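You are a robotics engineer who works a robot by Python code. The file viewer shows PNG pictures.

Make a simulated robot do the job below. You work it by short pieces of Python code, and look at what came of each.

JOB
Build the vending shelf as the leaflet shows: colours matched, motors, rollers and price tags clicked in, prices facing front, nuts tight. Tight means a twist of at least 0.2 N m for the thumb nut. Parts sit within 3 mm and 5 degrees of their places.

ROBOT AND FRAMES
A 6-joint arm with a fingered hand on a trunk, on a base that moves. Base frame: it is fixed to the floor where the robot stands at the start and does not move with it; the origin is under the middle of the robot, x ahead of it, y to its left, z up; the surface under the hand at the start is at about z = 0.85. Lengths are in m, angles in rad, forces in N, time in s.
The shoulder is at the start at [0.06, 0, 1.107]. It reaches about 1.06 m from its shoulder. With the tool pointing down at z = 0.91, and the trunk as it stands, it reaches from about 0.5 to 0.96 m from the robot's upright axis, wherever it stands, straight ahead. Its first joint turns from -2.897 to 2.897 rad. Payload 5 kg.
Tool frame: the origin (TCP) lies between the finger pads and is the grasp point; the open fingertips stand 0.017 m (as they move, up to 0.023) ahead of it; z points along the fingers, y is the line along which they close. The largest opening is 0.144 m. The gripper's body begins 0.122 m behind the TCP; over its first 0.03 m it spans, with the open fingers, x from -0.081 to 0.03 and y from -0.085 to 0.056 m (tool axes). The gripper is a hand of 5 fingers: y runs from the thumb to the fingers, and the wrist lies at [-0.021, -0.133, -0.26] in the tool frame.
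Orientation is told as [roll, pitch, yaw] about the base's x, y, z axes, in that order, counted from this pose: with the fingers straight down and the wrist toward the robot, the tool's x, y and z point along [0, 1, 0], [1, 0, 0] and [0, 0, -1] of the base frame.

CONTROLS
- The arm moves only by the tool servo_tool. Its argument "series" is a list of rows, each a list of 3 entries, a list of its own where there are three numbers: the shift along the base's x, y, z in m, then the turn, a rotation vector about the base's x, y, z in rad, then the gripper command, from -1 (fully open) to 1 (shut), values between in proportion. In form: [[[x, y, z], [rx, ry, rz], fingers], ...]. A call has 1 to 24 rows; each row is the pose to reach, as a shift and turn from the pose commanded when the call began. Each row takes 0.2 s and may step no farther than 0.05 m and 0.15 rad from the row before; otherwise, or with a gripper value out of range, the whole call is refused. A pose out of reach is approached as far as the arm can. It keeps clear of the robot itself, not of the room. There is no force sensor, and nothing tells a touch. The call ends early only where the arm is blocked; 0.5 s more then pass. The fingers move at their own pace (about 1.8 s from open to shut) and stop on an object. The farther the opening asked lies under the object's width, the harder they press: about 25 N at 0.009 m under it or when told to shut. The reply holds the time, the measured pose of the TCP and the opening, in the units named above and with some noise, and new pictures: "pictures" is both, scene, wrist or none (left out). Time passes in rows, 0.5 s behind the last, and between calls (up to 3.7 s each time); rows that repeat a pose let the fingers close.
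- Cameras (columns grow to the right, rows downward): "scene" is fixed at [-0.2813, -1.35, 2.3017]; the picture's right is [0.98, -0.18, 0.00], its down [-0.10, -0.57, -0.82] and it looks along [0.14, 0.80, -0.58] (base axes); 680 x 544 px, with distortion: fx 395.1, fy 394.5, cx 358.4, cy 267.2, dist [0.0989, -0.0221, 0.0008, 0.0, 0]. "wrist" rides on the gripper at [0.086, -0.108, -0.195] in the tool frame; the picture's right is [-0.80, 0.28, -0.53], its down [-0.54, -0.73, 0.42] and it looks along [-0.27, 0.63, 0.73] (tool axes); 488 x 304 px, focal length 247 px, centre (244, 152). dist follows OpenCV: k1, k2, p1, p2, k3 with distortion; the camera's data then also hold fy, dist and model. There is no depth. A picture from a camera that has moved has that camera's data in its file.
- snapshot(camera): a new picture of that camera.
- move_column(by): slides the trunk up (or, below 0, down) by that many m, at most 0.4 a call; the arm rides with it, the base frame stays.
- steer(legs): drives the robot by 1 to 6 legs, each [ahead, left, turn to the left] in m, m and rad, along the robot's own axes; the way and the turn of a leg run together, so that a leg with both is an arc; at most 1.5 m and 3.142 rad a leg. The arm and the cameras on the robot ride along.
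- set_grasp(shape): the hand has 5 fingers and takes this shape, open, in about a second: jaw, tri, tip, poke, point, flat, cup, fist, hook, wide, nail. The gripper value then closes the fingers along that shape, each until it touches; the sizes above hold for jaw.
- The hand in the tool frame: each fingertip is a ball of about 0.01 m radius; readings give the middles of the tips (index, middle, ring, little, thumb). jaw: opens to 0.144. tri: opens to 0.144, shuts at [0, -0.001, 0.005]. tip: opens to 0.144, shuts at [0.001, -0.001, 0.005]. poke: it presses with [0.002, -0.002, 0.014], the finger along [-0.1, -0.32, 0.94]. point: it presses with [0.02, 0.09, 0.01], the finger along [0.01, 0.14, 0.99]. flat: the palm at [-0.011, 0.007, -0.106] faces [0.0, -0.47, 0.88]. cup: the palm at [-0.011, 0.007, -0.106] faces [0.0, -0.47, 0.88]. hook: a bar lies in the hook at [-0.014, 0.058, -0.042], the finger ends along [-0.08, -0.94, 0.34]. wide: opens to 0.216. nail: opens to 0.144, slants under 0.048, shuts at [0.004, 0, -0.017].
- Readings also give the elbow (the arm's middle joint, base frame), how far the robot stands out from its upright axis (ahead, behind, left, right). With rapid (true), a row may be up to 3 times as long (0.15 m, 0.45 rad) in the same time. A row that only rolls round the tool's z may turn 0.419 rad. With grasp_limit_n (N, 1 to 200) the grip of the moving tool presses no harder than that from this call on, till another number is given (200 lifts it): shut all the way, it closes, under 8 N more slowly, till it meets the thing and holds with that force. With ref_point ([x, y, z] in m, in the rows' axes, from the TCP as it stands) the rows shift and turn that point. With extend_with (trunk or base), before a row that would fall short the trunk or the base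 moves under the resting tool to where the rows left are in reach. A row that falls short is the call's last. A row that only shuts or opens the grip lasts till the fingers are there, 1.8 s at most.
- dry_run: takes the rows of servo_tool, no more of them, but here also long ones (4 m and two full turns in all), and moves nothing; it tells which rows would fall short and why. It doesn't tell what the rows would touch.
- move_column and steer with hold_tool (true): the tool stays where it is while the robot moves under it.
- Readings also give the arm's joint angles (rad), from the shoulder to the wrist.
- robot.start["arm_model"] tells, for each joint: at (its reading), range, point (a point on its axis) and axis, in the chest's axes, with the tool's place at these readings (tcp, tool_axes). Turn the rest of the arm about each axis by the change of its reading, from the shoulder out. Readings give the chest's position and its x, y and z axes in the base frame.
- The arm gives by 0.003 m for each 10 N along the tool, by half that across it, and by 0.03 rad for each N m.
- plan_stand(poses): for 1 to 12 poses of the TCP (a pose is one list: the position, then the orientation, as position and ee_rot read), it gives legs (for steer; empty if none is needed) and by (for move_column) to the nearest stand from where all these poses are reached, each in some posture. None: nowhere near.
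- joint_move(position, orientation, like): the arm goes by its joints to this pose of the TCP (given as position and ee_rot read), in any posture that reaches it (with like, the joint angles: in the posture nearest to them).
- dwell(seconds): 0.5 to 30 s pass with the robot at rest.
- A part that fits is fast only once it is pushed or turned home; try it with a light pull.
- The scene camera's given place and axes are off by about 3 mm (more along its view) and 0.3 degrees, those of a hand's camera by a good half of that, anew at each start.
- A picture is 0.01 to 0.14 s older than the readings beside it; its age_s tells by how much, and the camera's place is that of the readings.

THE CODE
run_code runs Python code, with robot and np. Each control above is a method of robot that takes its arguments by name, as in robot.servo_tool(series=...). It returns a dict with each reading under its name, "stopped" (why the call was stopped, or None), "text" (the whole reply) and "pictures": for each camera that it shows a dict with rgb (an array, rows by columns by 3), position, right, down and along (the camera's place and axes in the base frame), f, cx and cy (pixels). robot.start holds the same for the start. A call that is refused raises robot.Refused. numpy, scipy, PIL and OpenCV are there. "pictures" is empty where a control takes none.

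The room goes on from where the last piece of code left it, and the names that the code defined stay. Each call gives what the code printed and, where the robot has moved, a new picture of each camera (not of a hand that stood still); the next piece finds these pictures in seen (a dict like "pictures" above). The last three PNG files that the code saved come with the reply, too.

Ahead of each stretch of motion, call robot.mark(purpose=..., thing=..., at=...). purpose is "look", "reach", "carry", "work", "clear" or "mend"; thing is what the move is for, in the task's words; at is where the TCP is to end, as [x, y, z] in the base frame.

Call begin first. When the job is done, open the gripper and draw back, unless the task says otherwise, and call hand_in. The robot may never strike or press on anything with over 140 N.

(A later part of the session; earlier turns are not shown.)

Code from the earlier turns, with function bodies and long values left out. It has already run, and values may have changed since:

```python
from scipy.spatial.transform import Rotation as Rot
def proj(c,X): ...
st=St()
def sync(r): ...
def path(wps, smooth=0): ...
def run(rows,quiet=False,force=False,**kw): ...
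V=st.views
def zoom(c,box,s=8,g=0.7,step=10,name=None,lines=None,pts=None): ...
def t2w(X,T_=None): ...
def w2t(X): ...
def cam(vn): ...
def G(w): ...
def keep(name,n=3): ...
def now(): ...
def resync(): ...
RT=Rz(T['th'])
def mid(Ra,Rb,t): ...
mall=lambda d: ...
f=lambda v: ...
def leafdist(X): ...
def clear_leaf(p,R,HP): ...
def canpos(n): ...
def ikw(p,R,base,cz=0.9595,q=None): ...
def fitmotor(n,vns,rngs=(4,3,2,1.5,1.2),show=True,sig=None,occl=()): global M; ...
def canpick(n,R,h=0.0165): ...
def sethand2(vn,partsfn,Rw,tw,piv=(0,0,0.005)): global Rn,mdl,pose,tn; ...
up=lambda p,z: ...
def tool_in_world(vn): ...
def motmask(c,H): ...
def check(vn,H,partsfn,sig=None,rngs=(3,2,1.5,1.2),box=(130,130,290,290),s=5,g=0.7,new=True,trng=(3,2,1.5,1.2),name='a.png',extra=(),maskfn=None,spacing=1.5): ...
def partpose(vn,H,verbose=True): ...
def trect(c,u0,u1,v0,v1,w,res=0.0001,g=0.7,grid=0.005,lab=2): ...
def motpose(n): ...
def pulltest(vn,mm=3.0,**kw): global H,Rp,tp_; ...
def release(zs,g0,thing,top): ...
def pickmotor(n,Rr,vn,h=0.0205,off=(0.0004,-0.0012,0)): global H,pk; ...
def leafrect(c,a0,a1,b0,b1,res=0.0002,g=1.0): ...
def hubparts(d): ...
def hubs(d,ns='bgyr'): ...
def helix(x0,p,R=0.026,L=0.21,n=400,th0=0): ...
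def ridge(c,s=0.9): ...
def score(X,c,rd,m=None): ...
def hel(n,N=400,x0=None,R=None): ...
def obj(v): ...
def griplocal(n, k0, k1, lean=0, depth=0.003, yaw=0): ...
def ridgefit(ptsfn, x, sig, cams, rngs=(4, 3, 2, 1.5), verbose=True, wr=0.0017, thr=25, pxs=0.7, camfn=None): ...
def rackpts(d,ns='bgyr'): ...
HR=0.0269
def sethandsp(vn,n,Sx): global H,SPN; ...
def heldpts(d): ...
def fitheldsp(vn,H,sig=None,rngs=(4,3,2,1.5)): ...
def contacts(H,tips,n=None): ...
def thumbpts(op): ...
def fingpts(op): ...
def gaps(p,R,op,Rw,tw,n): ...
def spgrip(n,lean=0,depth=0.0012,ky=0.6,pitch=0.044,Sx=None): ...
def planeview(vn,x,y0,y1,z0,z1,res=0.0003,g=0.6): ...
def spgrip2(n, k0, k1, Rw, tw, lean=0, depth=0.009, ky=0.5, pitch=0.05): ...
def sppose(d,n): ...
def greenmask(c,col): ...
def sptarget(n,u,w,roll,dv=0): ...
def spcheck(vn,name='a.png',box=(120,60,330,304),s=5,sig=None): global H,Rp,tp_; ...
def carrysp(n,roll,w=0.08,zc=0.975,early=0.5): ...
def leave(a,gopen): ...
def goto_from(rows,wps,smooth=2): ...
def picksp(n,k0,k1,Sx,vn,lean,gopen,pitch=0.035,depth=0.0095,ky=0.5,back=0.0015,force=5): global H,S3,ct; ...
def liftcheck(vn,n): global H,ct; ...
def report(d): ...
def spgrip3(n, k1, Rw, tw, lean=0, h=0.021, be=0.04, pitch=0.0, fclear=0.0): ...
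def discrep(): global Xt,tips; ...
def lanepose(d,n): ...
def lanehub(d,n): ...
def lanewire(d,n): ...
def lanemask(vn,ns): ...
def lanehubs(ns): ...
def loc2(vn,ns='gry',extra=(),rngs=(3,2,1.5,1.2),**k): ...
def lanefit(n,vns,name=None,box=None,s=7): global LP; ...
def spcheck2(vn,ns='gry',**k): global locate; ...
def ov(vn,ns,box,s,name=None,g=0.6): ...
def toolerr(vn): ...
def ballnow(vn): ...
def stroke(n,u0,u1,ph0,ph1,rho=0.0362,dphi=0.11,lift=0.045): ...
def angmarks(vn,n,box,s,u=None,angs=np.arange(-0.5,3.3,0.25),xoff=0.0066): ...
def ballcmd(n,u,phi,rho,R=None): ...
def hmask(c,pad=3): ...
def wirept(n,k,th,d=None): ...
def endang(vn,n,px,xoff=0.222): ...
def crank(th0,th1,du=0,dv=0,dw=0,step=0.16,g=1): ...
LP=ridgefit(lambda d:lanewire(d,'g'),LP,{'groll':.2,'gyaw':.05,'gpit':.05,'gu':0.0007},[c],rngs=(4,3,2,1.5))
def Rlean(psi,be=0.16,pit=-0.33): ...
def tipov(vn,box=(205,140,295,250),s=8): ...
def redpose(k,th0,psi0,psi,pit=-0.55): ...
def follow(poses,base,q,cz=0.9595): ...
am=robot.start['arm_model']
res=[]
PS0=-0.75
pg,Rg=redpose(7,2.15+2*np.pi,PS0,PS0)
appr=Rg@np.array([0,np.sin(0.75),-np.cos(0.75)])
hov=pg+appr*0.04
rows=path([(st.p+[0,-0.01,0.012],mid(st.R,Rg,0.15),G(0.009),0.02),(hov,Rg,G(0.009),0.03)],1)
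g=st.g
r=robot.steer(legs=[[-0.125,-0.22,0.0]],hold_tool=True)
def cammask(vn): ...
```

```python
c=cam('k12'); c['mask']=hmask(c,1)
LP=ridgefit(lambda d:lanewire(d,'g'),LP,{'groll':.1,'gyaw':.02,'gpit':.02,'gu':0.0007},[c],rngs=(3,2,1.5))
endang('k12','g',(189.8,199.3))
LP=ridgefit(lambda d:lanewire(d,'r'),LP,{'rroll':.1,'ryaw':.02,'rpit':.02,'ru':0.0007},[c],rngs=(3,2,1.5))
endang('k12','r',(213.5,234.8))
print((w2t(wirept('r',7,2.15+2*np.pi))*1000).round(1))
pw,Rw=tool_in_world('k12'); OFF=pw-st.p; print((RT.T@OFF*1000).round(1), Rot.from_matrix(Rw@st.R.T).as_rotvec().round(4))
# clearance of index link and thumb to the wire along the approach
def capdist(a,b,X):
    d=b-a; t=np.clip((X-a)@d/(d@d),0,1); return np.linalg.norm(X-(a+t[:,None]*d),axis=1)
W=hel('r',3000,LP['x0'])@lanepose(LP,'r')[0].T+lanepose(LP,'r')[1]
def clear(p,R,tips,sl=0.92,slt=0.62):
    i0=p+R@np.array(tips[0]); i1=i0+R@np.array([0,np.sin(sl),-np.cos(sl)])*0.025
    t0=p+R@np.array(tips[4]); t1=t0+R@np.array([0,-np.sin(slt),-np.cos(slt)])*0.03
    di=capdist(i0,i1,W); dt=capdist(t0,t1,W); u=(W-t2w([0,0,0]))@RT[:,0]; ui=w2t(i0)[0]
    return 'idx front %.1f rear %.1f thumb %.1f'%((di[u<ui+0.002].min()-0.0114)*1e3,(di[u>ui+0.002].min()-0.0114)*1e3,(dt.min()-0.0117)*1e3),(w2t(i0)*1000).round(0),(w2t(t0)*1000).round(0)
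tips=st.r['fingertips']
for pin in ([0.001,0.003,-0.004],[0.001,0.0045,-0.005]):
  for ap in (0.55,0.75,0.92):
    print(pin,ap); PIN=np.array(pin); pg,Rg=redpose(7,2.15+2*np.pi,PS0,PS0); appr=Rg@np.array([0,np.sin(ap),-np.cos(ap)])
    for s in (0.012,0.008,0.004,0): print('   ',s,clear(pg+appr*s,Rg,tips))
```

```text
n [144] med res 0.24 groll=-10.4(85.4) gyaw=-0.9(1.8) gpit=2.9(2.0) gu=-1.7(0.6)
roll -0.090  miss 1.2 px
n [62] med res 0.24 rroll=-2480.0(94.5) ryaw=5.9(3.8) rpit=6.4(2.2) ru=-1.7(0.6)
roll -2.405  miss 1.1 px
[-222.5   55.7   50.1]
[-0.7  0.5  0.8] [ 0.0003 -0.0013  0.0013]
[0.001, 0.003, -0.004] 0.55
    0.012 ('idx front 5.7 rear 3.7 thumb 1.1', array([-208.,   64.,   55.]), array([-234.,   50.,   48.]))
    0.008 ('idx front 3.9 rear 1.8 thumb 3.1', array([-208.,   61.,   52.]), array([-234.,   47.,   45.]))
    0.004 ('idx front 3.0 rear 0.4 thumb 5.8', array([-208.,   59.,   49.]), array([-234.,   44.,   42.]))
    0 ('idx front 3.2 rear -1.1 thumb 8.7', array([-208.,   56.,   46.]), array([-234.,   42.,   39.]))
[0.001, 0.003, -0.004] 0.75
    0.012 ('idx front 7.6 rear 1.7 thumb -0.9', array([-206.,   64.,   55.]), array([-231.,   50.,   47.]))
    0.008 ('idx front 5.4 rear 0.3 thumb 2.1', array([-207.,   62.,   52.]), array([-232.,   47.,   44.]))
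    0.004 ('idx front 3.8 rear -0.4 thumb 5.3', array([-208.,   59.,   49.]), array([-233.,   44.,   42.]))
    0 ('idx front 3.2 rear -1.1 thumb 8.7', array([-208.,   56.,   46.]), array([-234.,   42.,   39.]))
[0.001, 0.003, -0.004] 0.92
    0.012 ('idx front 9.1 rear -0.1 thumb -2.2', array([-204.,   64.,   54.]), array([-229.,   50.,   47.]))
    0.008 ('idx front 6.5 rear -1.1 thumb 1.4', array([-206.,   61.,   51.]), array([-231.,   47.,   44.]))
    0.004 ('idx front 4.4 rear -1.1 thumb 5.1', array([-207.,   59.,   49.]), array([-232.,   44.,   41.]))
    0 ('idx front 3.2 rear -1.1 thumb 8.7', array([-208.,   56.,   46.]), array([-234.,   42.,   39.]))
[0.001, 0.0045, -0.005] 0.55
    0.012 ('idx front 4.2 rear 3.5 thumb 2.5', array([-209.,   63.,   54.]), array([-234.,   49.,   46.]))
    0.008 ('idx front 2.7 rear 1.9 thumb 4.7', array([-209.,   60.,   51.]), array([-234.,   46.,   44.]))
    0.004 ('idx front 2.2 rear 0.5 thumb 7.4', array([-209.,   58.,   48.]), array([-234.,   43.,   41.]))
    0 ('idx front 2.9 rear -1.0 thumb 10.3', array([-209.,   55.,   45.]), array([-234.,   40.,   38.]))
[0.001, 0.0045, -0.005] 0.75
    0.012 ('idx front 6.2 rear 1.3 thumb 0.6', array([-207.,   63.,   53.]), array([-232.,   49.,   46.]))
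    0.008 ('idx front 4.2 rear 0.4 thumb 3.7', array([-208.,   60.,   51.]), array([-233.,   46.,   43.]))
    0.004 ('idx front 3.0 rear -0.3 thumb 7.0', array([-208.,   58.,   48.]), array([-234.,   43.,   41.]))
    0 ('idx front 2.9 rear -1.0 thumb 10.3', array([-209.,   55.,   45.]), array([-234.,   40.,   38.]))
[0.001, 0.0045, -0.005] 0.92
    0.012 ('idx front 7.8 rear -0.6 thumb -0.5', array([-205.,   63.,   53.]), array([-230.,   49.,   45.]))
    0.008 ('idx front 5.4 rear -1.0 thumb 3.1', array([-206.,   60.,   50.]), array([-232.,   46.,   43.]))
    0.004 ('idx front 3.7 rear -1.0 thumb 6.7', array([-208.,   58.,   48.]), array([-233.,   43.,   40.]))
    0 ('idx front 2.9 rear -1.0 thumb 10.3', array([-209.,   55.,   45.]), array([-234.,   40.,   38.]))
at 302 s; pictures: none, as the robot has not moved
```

```python
PIN=np.array([0.001,0.003,-0.004]); pg,Rg=redpose(7,2.15+2*np.pi,PS0,PS0); appr=Rg@np.array([0,np.sin(0.5),-np.cos(0.5)])
pg=pg+appr*0.003-OFF+RT@np.array([-0.001,0,0])
g=st.g
rows=path([(pg+appr*0.02,Rg,g,0.012),(pg,Rg,g,0.006)]); p2=pg+RT@np.array([0.0025,0,0])
rows+=[(pg,Rg,g),(0.5*(pg+p2),Rg,1),(p2,Rg,1),(p2,Rg,1),(p2,Rg,1),(p2,Rg,1),(p2,Rg,1)]
robot.mark(purpose='mend',thing='red spiral',at=[float(x) for x in pg])
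run(rows,grasp_limit_n=5); keep('k13'); print(st.r['fingertips'])
def heldfit(vn,n,sig=None,rngs=(5,4,3,2,1.5),name='d1.png',box=(150,120,300,304),s=6):
    global LP
    loc2(vn,'grby'); c=cam(vn); c['mask']=hmask(c,1)
    LP=ridgefit(lambda d:lanewire(d,n),LP,sig or {n+'roll':.05,n+'yaw':.04,n+'pit':.04,n+'u':0.002},[c],rngs=rngs)
    pw,Rw=tool_in_world(vn); X=(lanewire(LP,n)[0]-pw)@Rw; k=np.linalg.norm(X-[0,0.002,-0.004],axis=1).argmin(); print('wire in tool',(X[k]*1000).round(1))
    ov(vn,n,box,s,name)
heldfit('k13','r')
```

```text
t 305.9 pos [0.339, 0.0316, 0.9116] err mm [1.4 0.6 2.7] rot err [-0.003  0.001  0.   ] w 0.0 stopped None
[[0.0026, 0.0076, 0.006], [-0.0134, -0.0047, -0.0765], [-0.0356, -0.0082, -0.0868], [-0.0522, -0.0095, -0.0957], [-0.0001, -0.0103, 0.0043]]
n [668] med res 0.42 a=-1.5(0.2) b=1.6(0.2) c=0.2(0.2) d=0.3(0.6) e=-0.3(0.6) f=0.0(0.6)
n [42] med res 0.24 rroll=-2482.7(49.8) ryaw=-2.0(6.2) rpit=-5.6(5.8) ru=-0.9(1.4)
wire in tool [ 0.7  2.5 -2.2]
at 306 s; pictures: scene, wrist, d1.png
```

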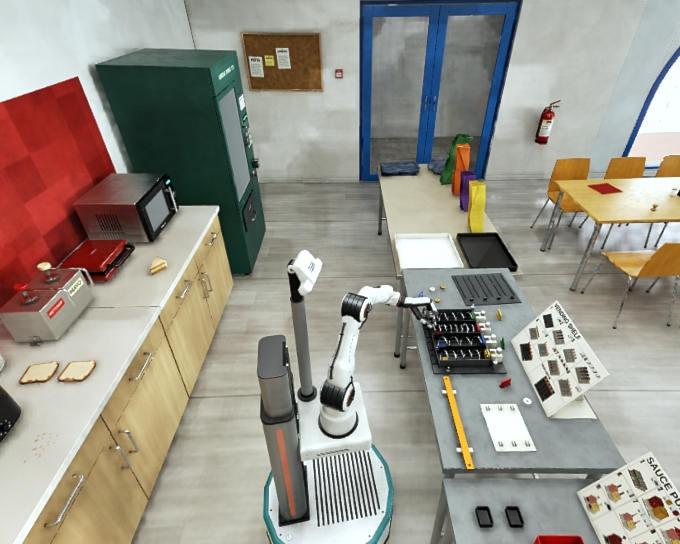

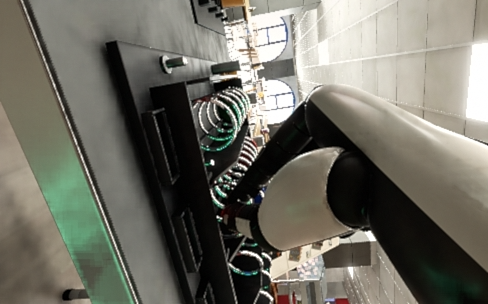

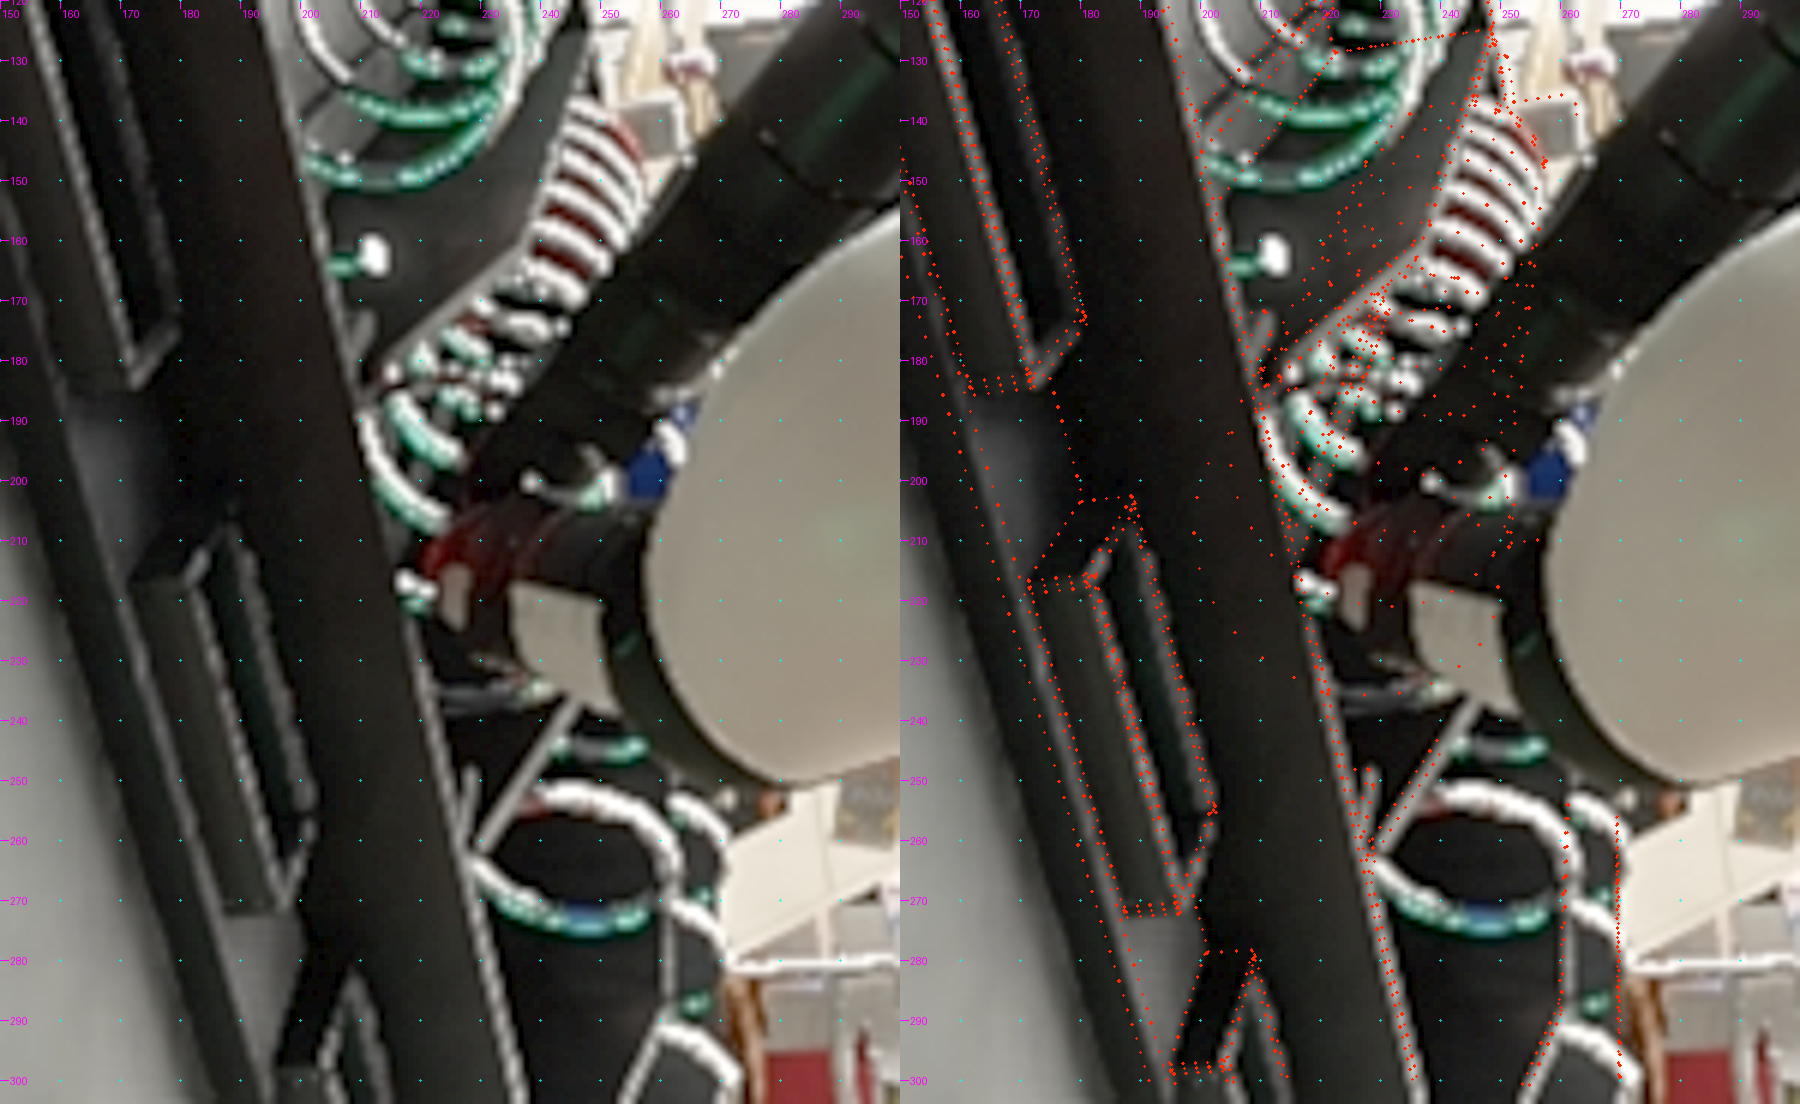

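```python
def traydist(X):
    # distance of world points to front wall / dividers / side walls (tray mm)
    q=np.array([w2t(x) for x in np.atleast_2d(X)])*1000
    def bx(lo,hi): return np.linalg.norm(np.maximum(np.maximum(np.array(lo)-q,q-np.array(hi)),0),axis=1)
    out={'front':bx([-236,-175,0],[-232.3,175,29.4])}
    dv=[np.minimum(bx([-207,v-2,0],[0,v+2,47]),bx([-222,v-2,0],[0,v+2,38])) for v in (85,0,-85,172.5,-172.5)]; out['div']=np.min(dv,0)
    out['floor']=q[:,2]+np.where(q[:,0]<-275,11,0)
    return out
def tiphand(tips):
    P=[]
    def cap(a,b,r0,r1,n=5):
        for t in np.linspace(0,1,n): P.append(list(np.array(a)*(1-t)+np.array(b)*t)+[r0*(1-t)+r1*t])
    i0=np.array(tips[0]); i1=i0+[0,0.022,-0.016]; cap(i0,i1,0.0097,0.0105); cap(i1,(0.005,0.045,-0.06),0.0105,0.013)
    t0=np.array(tips[4]); t1=t0+[0,-0.02,-0.025]; cap(t0,t1,0.0105,0.012); cap(t1,(0,-0.055,-0.065),0.012,0.02); cap((0,-0.055,-0.065),(0,-0.05,-0.13),0.02,0.035)
    for k in (1,2,3): cap(tips[k],np.array(tips[k])+[0,0.04,0.015],0.01,0.012)
    for x in (-0.055,-0.025,0.005): cap((x,0.03,-0.115),(x*0.6-0.008,-0.04,-0.17),0.028,0.035)
    cap((-0.021,-0.04,-0.17),(-0.021,-0.133,-0.26),0.045,0.055); P.append([0.086,-0.108,-0.195,0.035])
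    return np.array(P)
def handclear(p,R,tips,skip=()):
    P=tiphand(tips); X=P[:,:3]@R.T+p; D=traydist(X); o=[]
    for k,v in D.items(): d=v-P[:,3]*1000; o.append('%s %.1f[%d]'%(k,d.min(),d.argmin()))
    for n in 'grby':
        if n in skip: continue
        Wn=lanewire(LP,n)[0]; d=np.linalg.norm(X[:,None]-Wn[None],axis=2).min(1)-P[:,3]-0.0017; o.append('%s %.1f[%d]'%(n,d.min()*1000,d.argmin()))
    return '  '.join(o)
def turnpose(n,vn,dpsi,lift=0.0,uend=None):
    Rp,tp_=lanepose(LP,n); d={**LP,n+'roll':LP[n+'roll']+dpsi,n+'yaw':0.0,n+'pit':-lift/0.222}
    if uend is not None: d[n+'u']=uend
    Rw,tw=lanepose(d,n); D=Rw@Rp.T; pw,Rt=tool_in_world(vn)
    return (tw+D@(st.p-tp_),D@st.R),(tw+D@(pw-tp_),D@Rt)
for lift in (0.001,0.006):
  for dp in (0,0.3,0.6,0.9,1.2):
    cmd,tru=turnpose('r','k13',dp,lift); print(lift,dp,handclear(*tru,st.r['fingertips'],'r'))
```

```text
0.001 0 front 5.8[10]  div 8.8[3]  floor 34.7[10]  g 29.4[6]  b 61.2[10]  y 137.4[10]
0.001 0.3 front 6.4[10]  div 20.5[2]  floor 35.3[10]  g 43.0[4]  b 57.2[10]  y 132.8[10]
0.001 0.6 front 5.6[10]  div 26.0[10]  floor 34.5[10]  g 51.6[0]  b 53.0[10]  y 128.2[10]
0.001 0.9 front 3.5[10]  div 21.5[10]  floor 32.3[10]  g 57.4[10]  b 49.1[10]  y 99.3[39]
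0.001 1.2 front 0.3[10]  div 17.5[2]  floor 29.0[10]  g 60.1[10]  b 40.4[3]  y 64.0[39]
0.006 0 front 10.9[10]  div 12.3[3]  floor 39.9[10]  g 31.8[4]  b 62.1[10]  y 137.9[10]
0.006 0.3 front 11.5[10]  div 23.0[2]  floor 40.4[10]  g 45.1[4]  b 58.2[10]  y 133.4[10]
0.006 0.6 front 10.6[10]  div 27.2[10]  floor 39.6[10]  g 53.7[0]  b 54.0[10]  y 128.7[10]
0.006 0.9 front 8.5[10]  div 22.6[10]  floor 37.5[10]  g 58.6[10]  b 50.0[10]  y 102.4[39]
0.006 1.2 front 5.3[10]  div 18.6[10]  floor 34.2[10]  g 61.0[10]  b 42.5[3]  y 67.1[39]
at 306 s; pictures: none, as the robot has not moved
```

```python
N=10; rows=[]
for i in range(1,N+1):
    t=i/N; cmd,tru=turnpose('r','k13',1.2*t,0.002+0.003*t,-0.0015); rows.append((cmd[0],cmd[1],1))
robot.mark(purpose='mend',thing='red spiral',at=[float(x) for x in rows[-1][0]])
run(rows); keep('k14'); print(st.r['fingertips'],st.r['joint angles'])
LP.update(rroll=-1.25,ryaw=0,rpit=-0.022,ru=-0.0015)
heldfit('k14','r',box=(170,110,320,304))
```

```text
t 308.4 pos [0.3354, 0.0071, 0.9123] err mm [ 1.5 -0.1  1.8] rot err [ 0.001 -0.002 -0.004] w 0.0 stopped None
[[0.0027, 0.0051, 0.006], [-0.0114, -0.0037, -0.0802], [-0.0351, -0.0063, -0.0906], [-0.052, -0.0092, -0.0982], [0.0, -0.009, 0.0043]] [-0.745, 0.077, 0.0, 2.346, -2.459, 0.867, 2.812]
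n [932] med res 0.32 a=-0.2(0.1) b=-1.2(0.2) c=-1.1(0.2) d=0.3(0.6) e=-0.5(0.6) f=0.3(0.5)
n [50] med res 0.21 rroll=-1251.9(49.8) ryaw=42.0(4.5) rpit=-11.1(5.4) ru=-1.2(1.3)
wire in tool [-0.2  1.8 -7.7]
at 308 s; pictures: scene, wrist, d1.png
```

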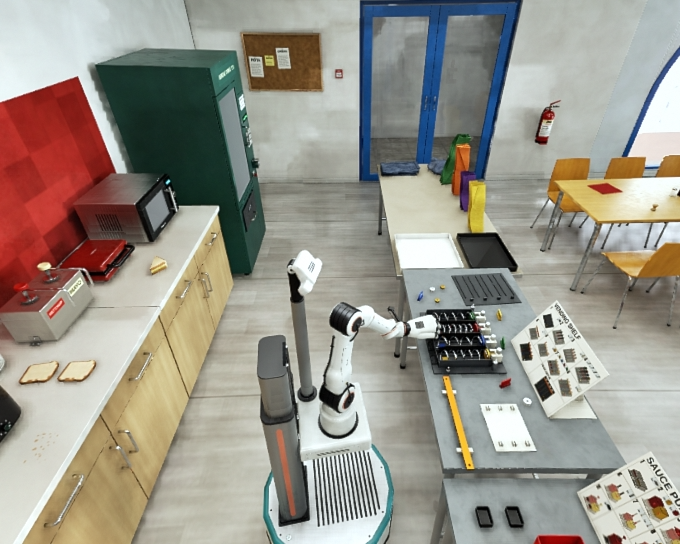

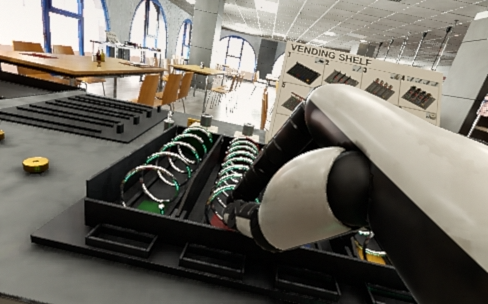

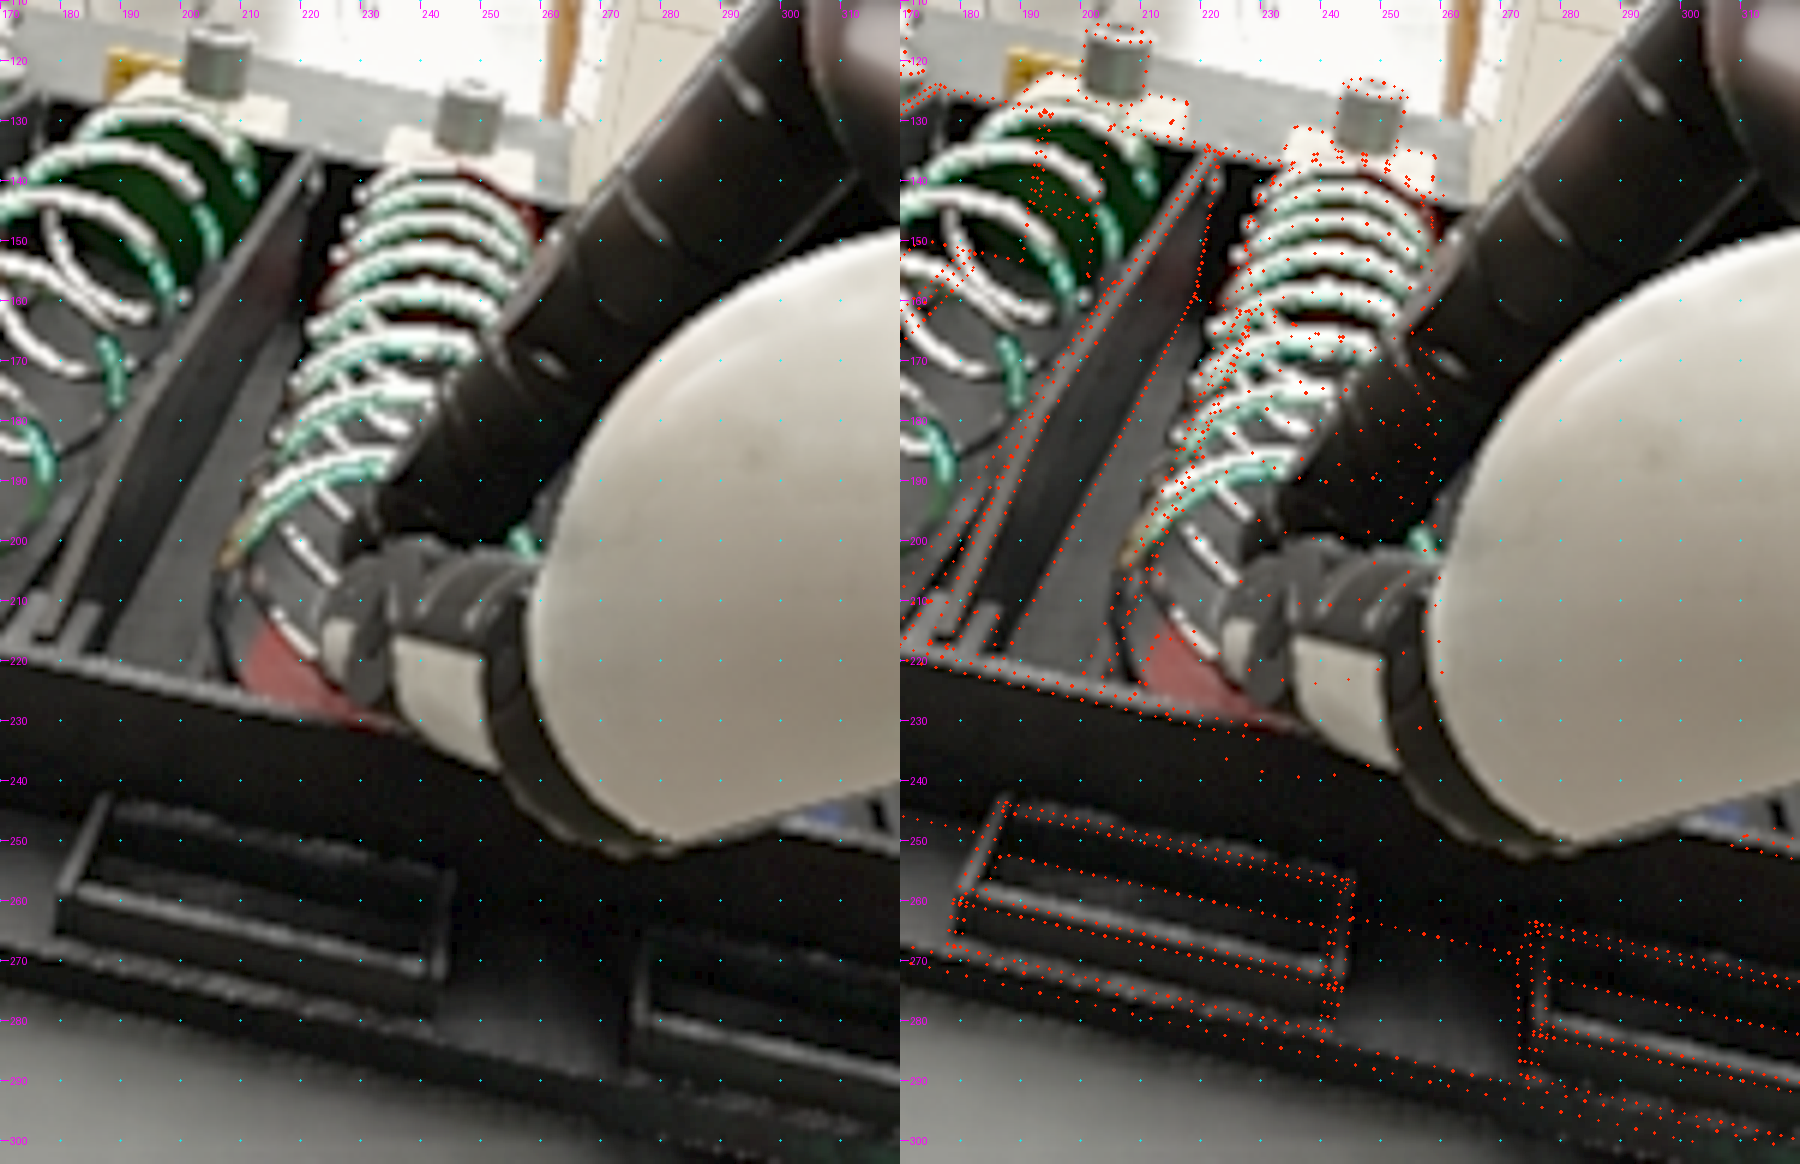

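```python
c=cam('k14'); c['mask']=hmask(c,1)
for y0,p0_ in ((0.04,-0.011),(0.03,-0.025),(0.02,-0.035)):
    d=dict(LP); d.update(ryaw=y0,rpit=p0_,ru=-0.0015,rroll=-1.25)
    d=ridgefit(lambda d:lanewire(d,'r'),d,{'rroll':.2,'ryaw':.03,'rpit':.03,'ru':0.001},[c],rngs=(2.5,2,1.5,1.5),thr=15)
LP=d
ov('k14','r',(195,130,275,240),10,'d2.png');
```

```text
n [51] med res 0.17 rroll=-1285.2(181.4) ryaw=40.7(4.1) rpit=-11.5(4.2) ru=-1.4(0.9)
n [51] med res 0.24 rroll=-1275.6(180.3) ryaw=40.9(3.8) rpit=-11.8(4.4) ru=-1.5(0.9)
n [51] med res 0.20 rroll=-1284.4(174.8) ryaw=40.7(4.3) rpit=-11.8(4.1) ru=-1.5(0.9)
at 308 s; pictures: d2.png
```

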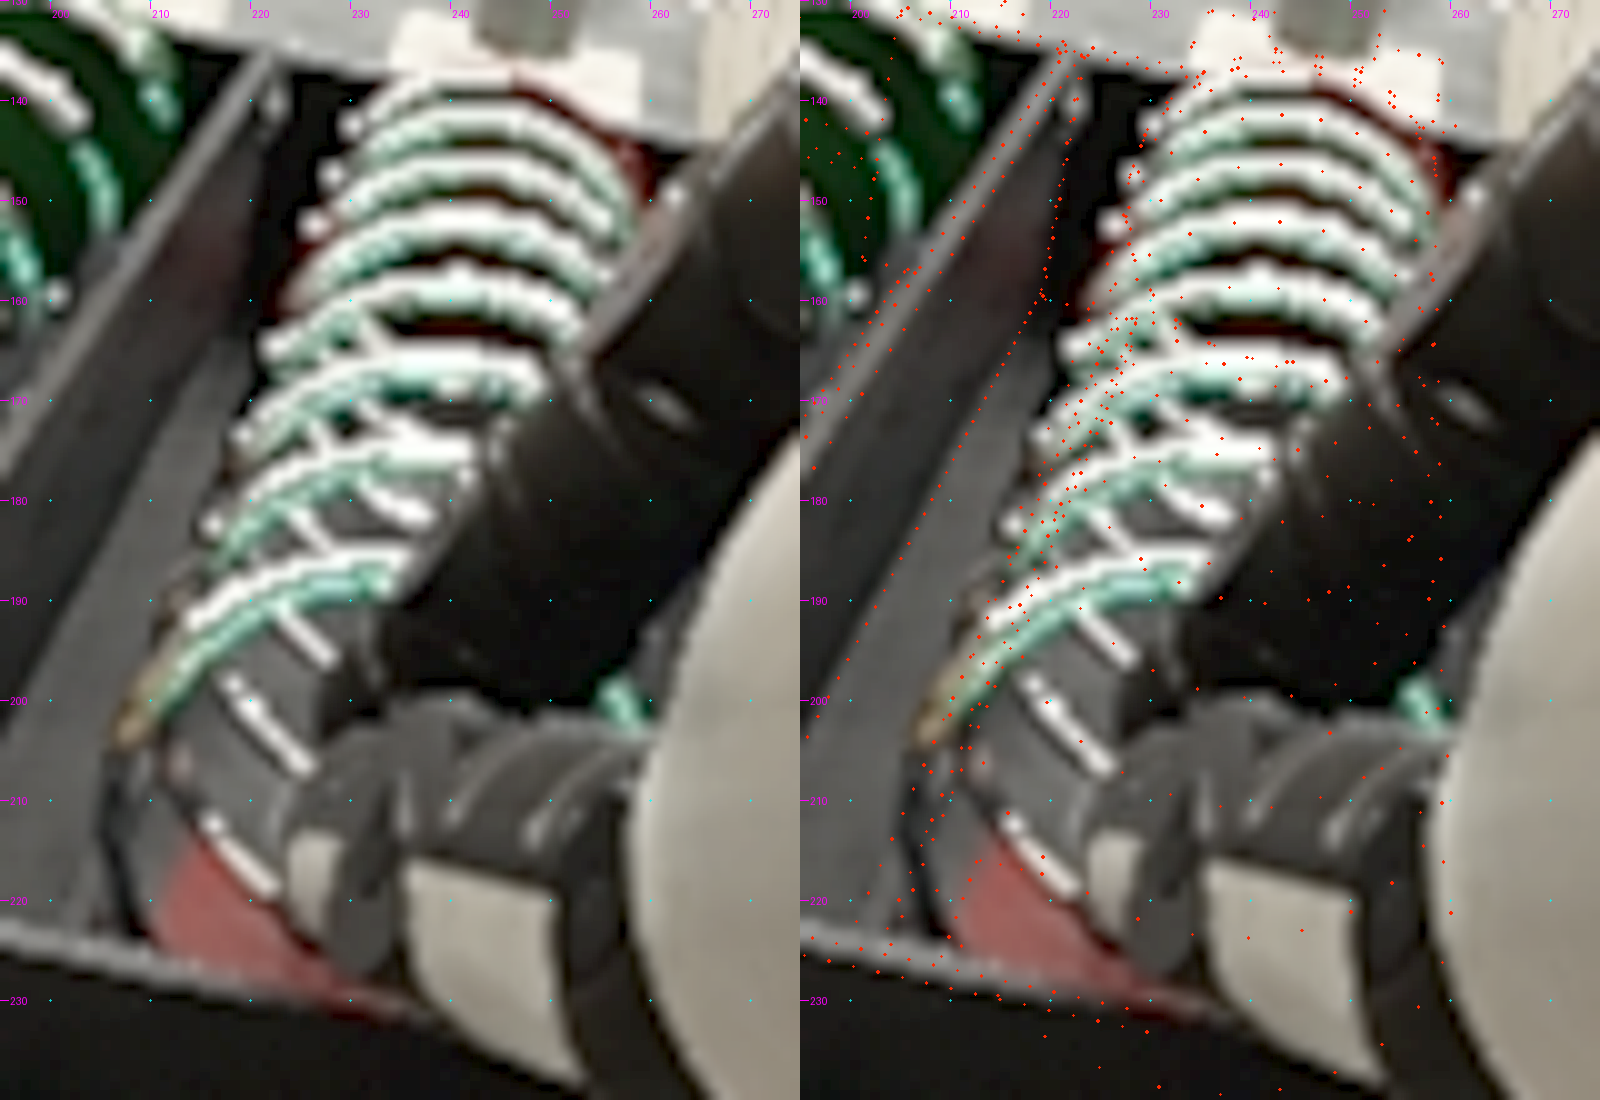

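```python
R=st.R; appr=R@np.array([0,np.sin(0.5),-np.cos(0.5)])
a=st.p+RT@np.array([0.0,0.0065,-0.002]); g9=G(0.0085)
b=a+appr*0.003+RT@np.array([-0.001,0,0])
rows=[(0.5*(st.p+a)+[0,0,0.001],R,1),(a,R,1),(a,R,1),(a,R,g9),(b,R,g9),(b+appr*0.008,R,g9),(b+appr*0.022,R,g9)]
LP.update(rroll=-1.3,ryaw=0.0,rpit=0.0,ru=-0.0015)
PIN=np.array([0.001,0.003,-0.004]); pg,Rg=redpose(7,2.2,PS0,PS0); ap2=Rg@np.array([0,np.sin(0.5),-np.cos(0.5)]); print((w2t(wirept('r',7,2.2))*1000).round(1))
hov=pg+ap2*0.028-OFF
pm=t2w([-0.205,0.045,0.088])
rows+=goto_from(rows,[(pm,mid(R,Rg,0.45),g9,0.03,0.145),(hov,Rg,g9,0.03,0.145)],1)
for p,Rr,g in rows[6:]: print((w2t(p)*1000).round(0),handclear(p,Rr,[[0.0016,0.0139,0.0057],[-0.0137,-0.0051,-0.0674],[-0.0349,-0.0103,-0.078],[-0.0508,-0.0126,-0.0871],[0.0002,-0.0161,0.0052]]))
robot.mark(purpose='mend',thing='red spiral',at=[float(x) for x in hov])
run(rows); keep('k15'); heldfit('k15','r',{'rroll':.3,'ryaw':.02,'rpit':.01,'ru':0.001},box=(140,130,290,304))
```

```text
[-200.4   58.1   50.7]
[-223.   24.   71.] front 18.7[10]  div 25.2[10]  floor 48.1[10]  g 66.8[10]  r 0.3[10]  b 48.3[0]  y 76.3[39]
[-218.   30.   75.] front 22.7[10]  div 29.0[10]  floor 52.0[10]  g 64.8[10]  r -2.1[10]  b 54.1[0]  y 93.6[39]
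[-214.   35.   79.] front 27.4[10]  div 32.3[10]  floor 56.1[10]  g 63.5[10]  r -0.5[10]  b 56.7[10]  y 111.6[38]
[-209.   40.   84.] front 32.6[10]  div 35.5[10]  floor 60.4[10]  g 63.0[10]  r 4.5[10]  b 59.5[10]  y 129.2[38]
[-206.   45.   86.] front 36.0[10]  div 38.8[10]  floor 62.8[10]  g 60.6[0]  r 8.7[10]  b 62.4[10]  y 137.1[10]
[-204.   50.   84.] front 35.2[10]  div 34.7[10]  floor 61.3[10]  g 54.5[0]  r 9.6[10]  b 64.4[10]  y 140.2[10]
[-204.   56.   80.] front 32.4[10]  div 29.5[10]  floor 57.9[10]  g 47.2[0]  r 8.5[10]  b 66.2[10]  y 143.1[10]
[-203.   61.   76.] front 29.4[11]  div 24.0[0]  floor 54.7[10]  g 39.9[0]  r 6.2[10]  b 68.5[10]  y 146.3[10]
[-202.   67.   72.] front 26.7[11]  div 17.3[0]  floor 51.6[10]  g 32.5[1]  r 4.3[10]  b 71.1[10]  y 149.7[10]
[-201.   72.   68.] front 24.2[11]  div 10.9[0]  floor 48.8[10]  g 24.5[2]  r 3.0[10]  b 74.1[10]  y 153.4[10]
t 312.6 pos [0.3495, 0.0491, 0.9361] err mm [-10.1   1.8   8.2] rot err [-0.005  0.016 -0.014] w 0.0072 stopped None
n [751] med res 0.41 a=-1.0(0.2) b=1.1(0.2) c=-0.2(0.2) d=-0.0(0.6) e=-0.9(0.6) f=1.3(0.5)
n [43] med res 0.29 rroll=-945.6(33.6) ryaw=33.0(4.9) rpit=-2.6(3.5) ru=-2.6(0.9)
wire in tool [ 1.2 -8.4 32.8]
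at 313 s; pictures: scene, wrist, d1.png
```

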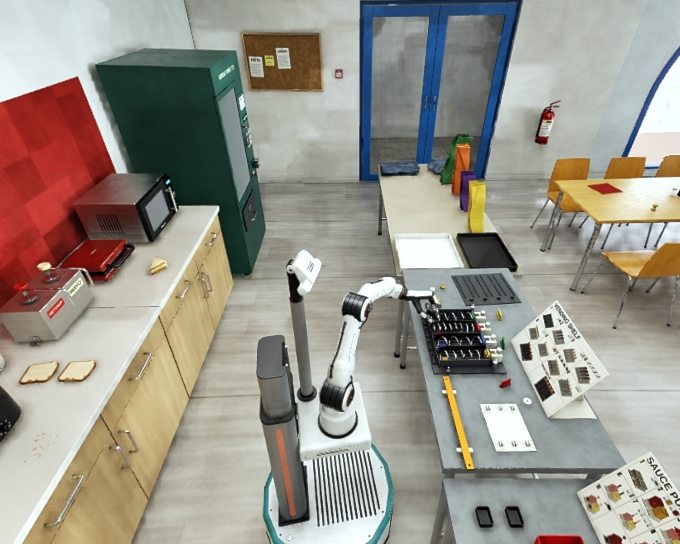

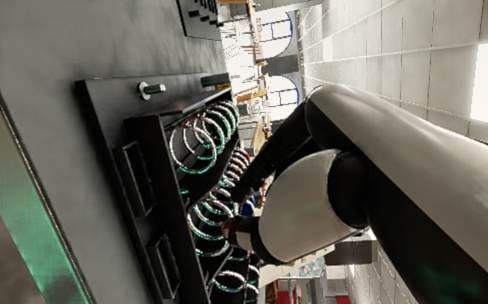

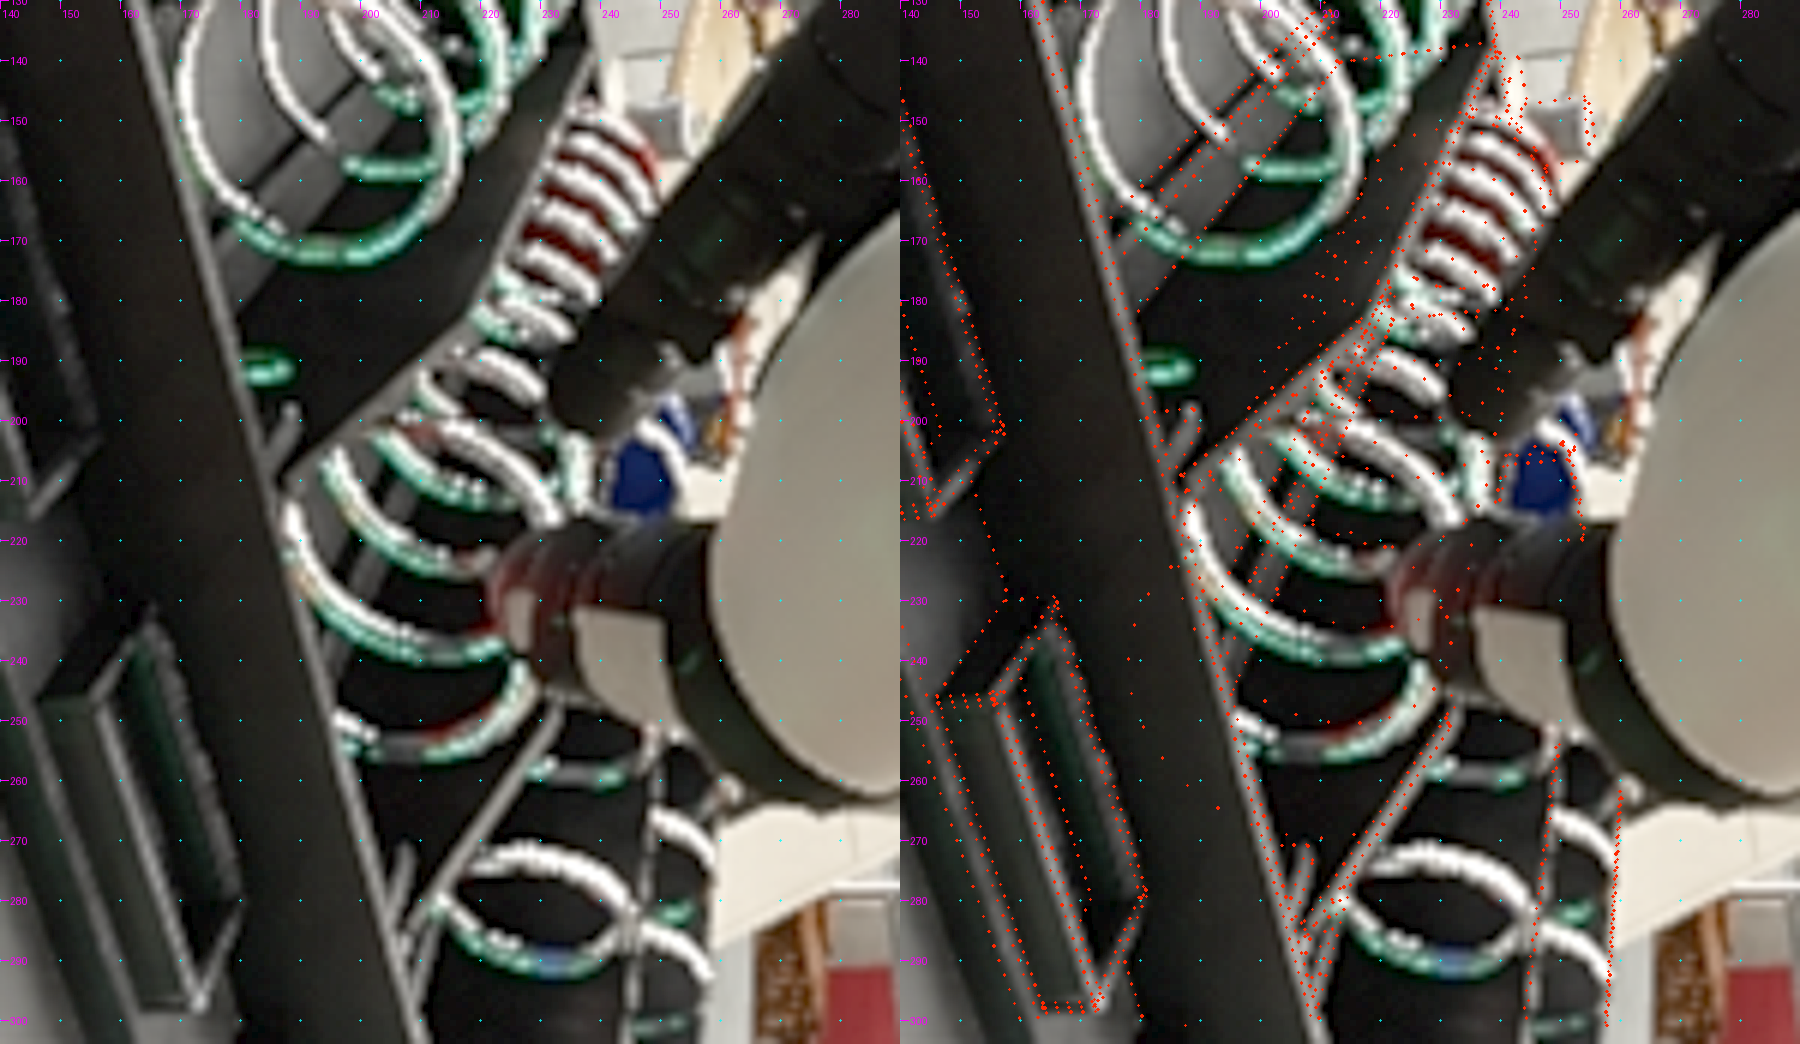

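```python
print(st.r['text']); p,R=now(); print(p,(p-st.p)*1000,Rot.from_matrix(R@st.R.T).as_rotvec())
r=robot.snapshot(camera='scene'); c=r['pictures']['scene']; zoom(c,(330,250,520,400),6,0.8,name='e1.png'); print(r['text'])
```

```text
time_s: 312.6
position: [0.3495, 0.0491, 0.9361]
ee_rot: [-0.779, -0.277, 0.338]
gripper_width: 0.0072
shape: tip
fingertips: [[0.0009, 0.0141, 0.0067], [-0.0116, -0.0051, -0.0669], [-0.035, -0.01, -0.0787], [-0.0516, -0.0119, -0.0882], [-0.0042, -0.0197, 0.005]]
joint angles: [-0.979, 0.459, 0.0, 1.627, -1.721, 1.365, 0.777]
elbow: [-0.0868, -0.1673, 1.2613]
joints allow a turn about the tool's z of: [1.396, -2.269]
trunk travel left (down, up): [-0.37, 0.22]
robot x, y, heading: [-0.2507, -0.33, 0.004]
stands out: [0.644, 0.319, 0.547, 0.319]
chest position: [-0.251, -0.328, 0.9607]
chest axes: [[1.0, 0.0063, 0.0013], [-0.0063, 1.0, -0.0014], [-0.0013, 0.0014, 1.0]]
[0.3491 0.0494 0.9353] [-10.4612   2.1057   7.3946] [-0.004   0.0183 -0.0157]
taken
at 313 s; pictures: e1.png
```

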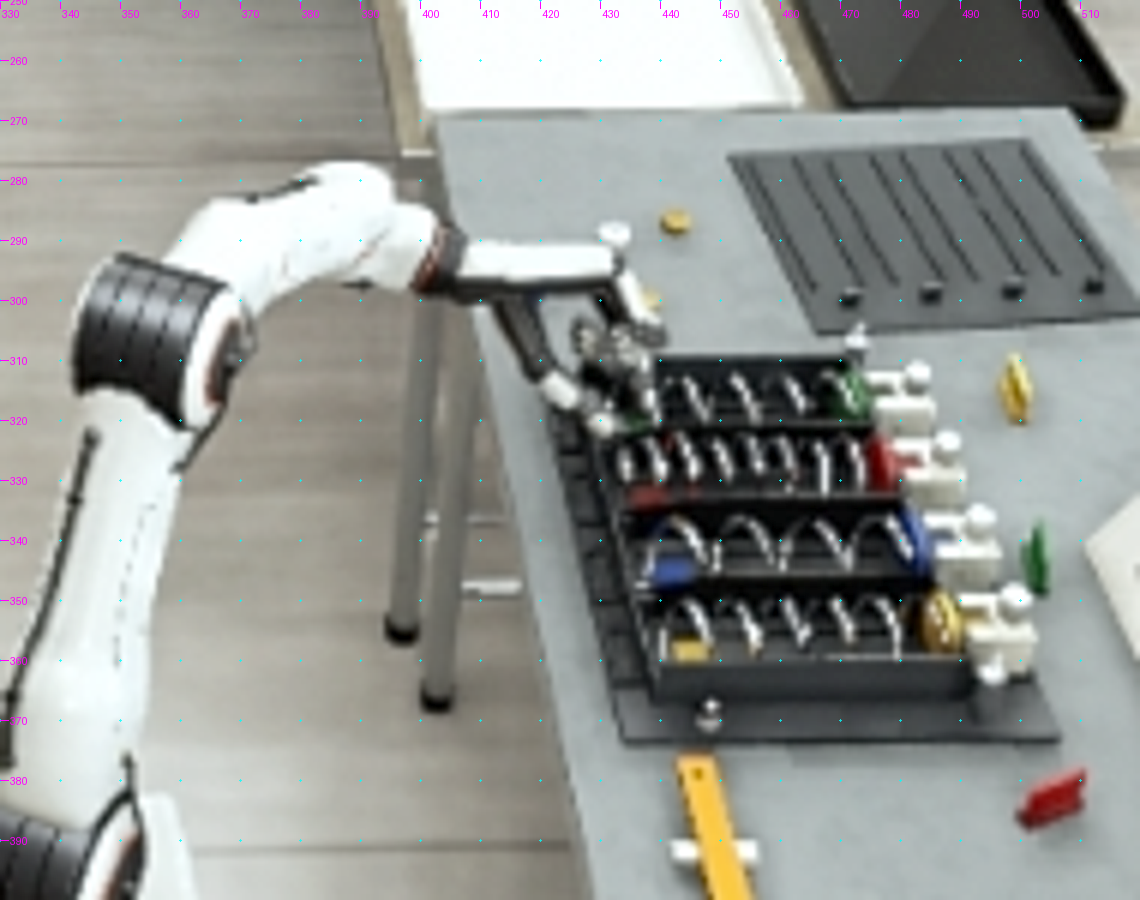

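```python
pw,Rw=tool_in_world('k15'); tips=st.r['fingertips']
print('tcp',(w2t(pw)*1000).round(1),'cmd',(w2t(st.p)*1000).round(1))
for i in (0,4): print((w2t(pw+Rw@np.array(tips[i]))*1000).round(1))
print(handclear(pw,Rw,tips))
d=dict(LP); Rl,tl=lanepose({**d,'rroll':0},'r')
for th in (0.6,0.9,1.2,1.5,1.8,2.1,2.4):
    X=tl+Rl@np.array([-0.222,-HR*np.cos(th),HR*np.sin(th)]); print(th,(w2t(X)*1000).round(1),proj(cam('k15'),X).round(1),((X-pw)@Rw*1000).round(1))
zoom(V['k15'],(190,185,270,270),12,0.5,name='e2.png');
```

```text
tcp [-212.9   74.    74.9] cmd [-201.3   72.3   67.6]
[-197.7   77.4   73.6]
[-226.5   59.6   69. ]
front 29.5[10]  div 17.5[0]  floor 58.5[10]  g 29.5[2]  r 18.1[10]  b 78.4[10]  y 153.6[10]
0.6 [-223.7   12.7   44.8] [220.4 268.4] [-22.1 -44.8  47.9]
0.9 [-223.9   18.2   50.6] [225.  263.8] [-22.  -40.9  40.9]
1.2 [-224.1   25.2   54.6] [227.6 258. ] [-19.7 -36.9  34.3]
1.5 [-224.4   33.    56.4] [227.9 251.5] [-15.2 -33.1  28.8]
1.8 [-224.6   41.    55.8] [225.6 244.8] [ -9.  -30.   24.9]
2.1 [-224.9   48.5   52.8] [221.  238.7] [ -1.5 -27.7  22.8]
2.4 [-225.1   54.7   47.7] [214.5 233.6] [  6.4 -26.4  22.8]
at 313 s; pictures: e2.png
```

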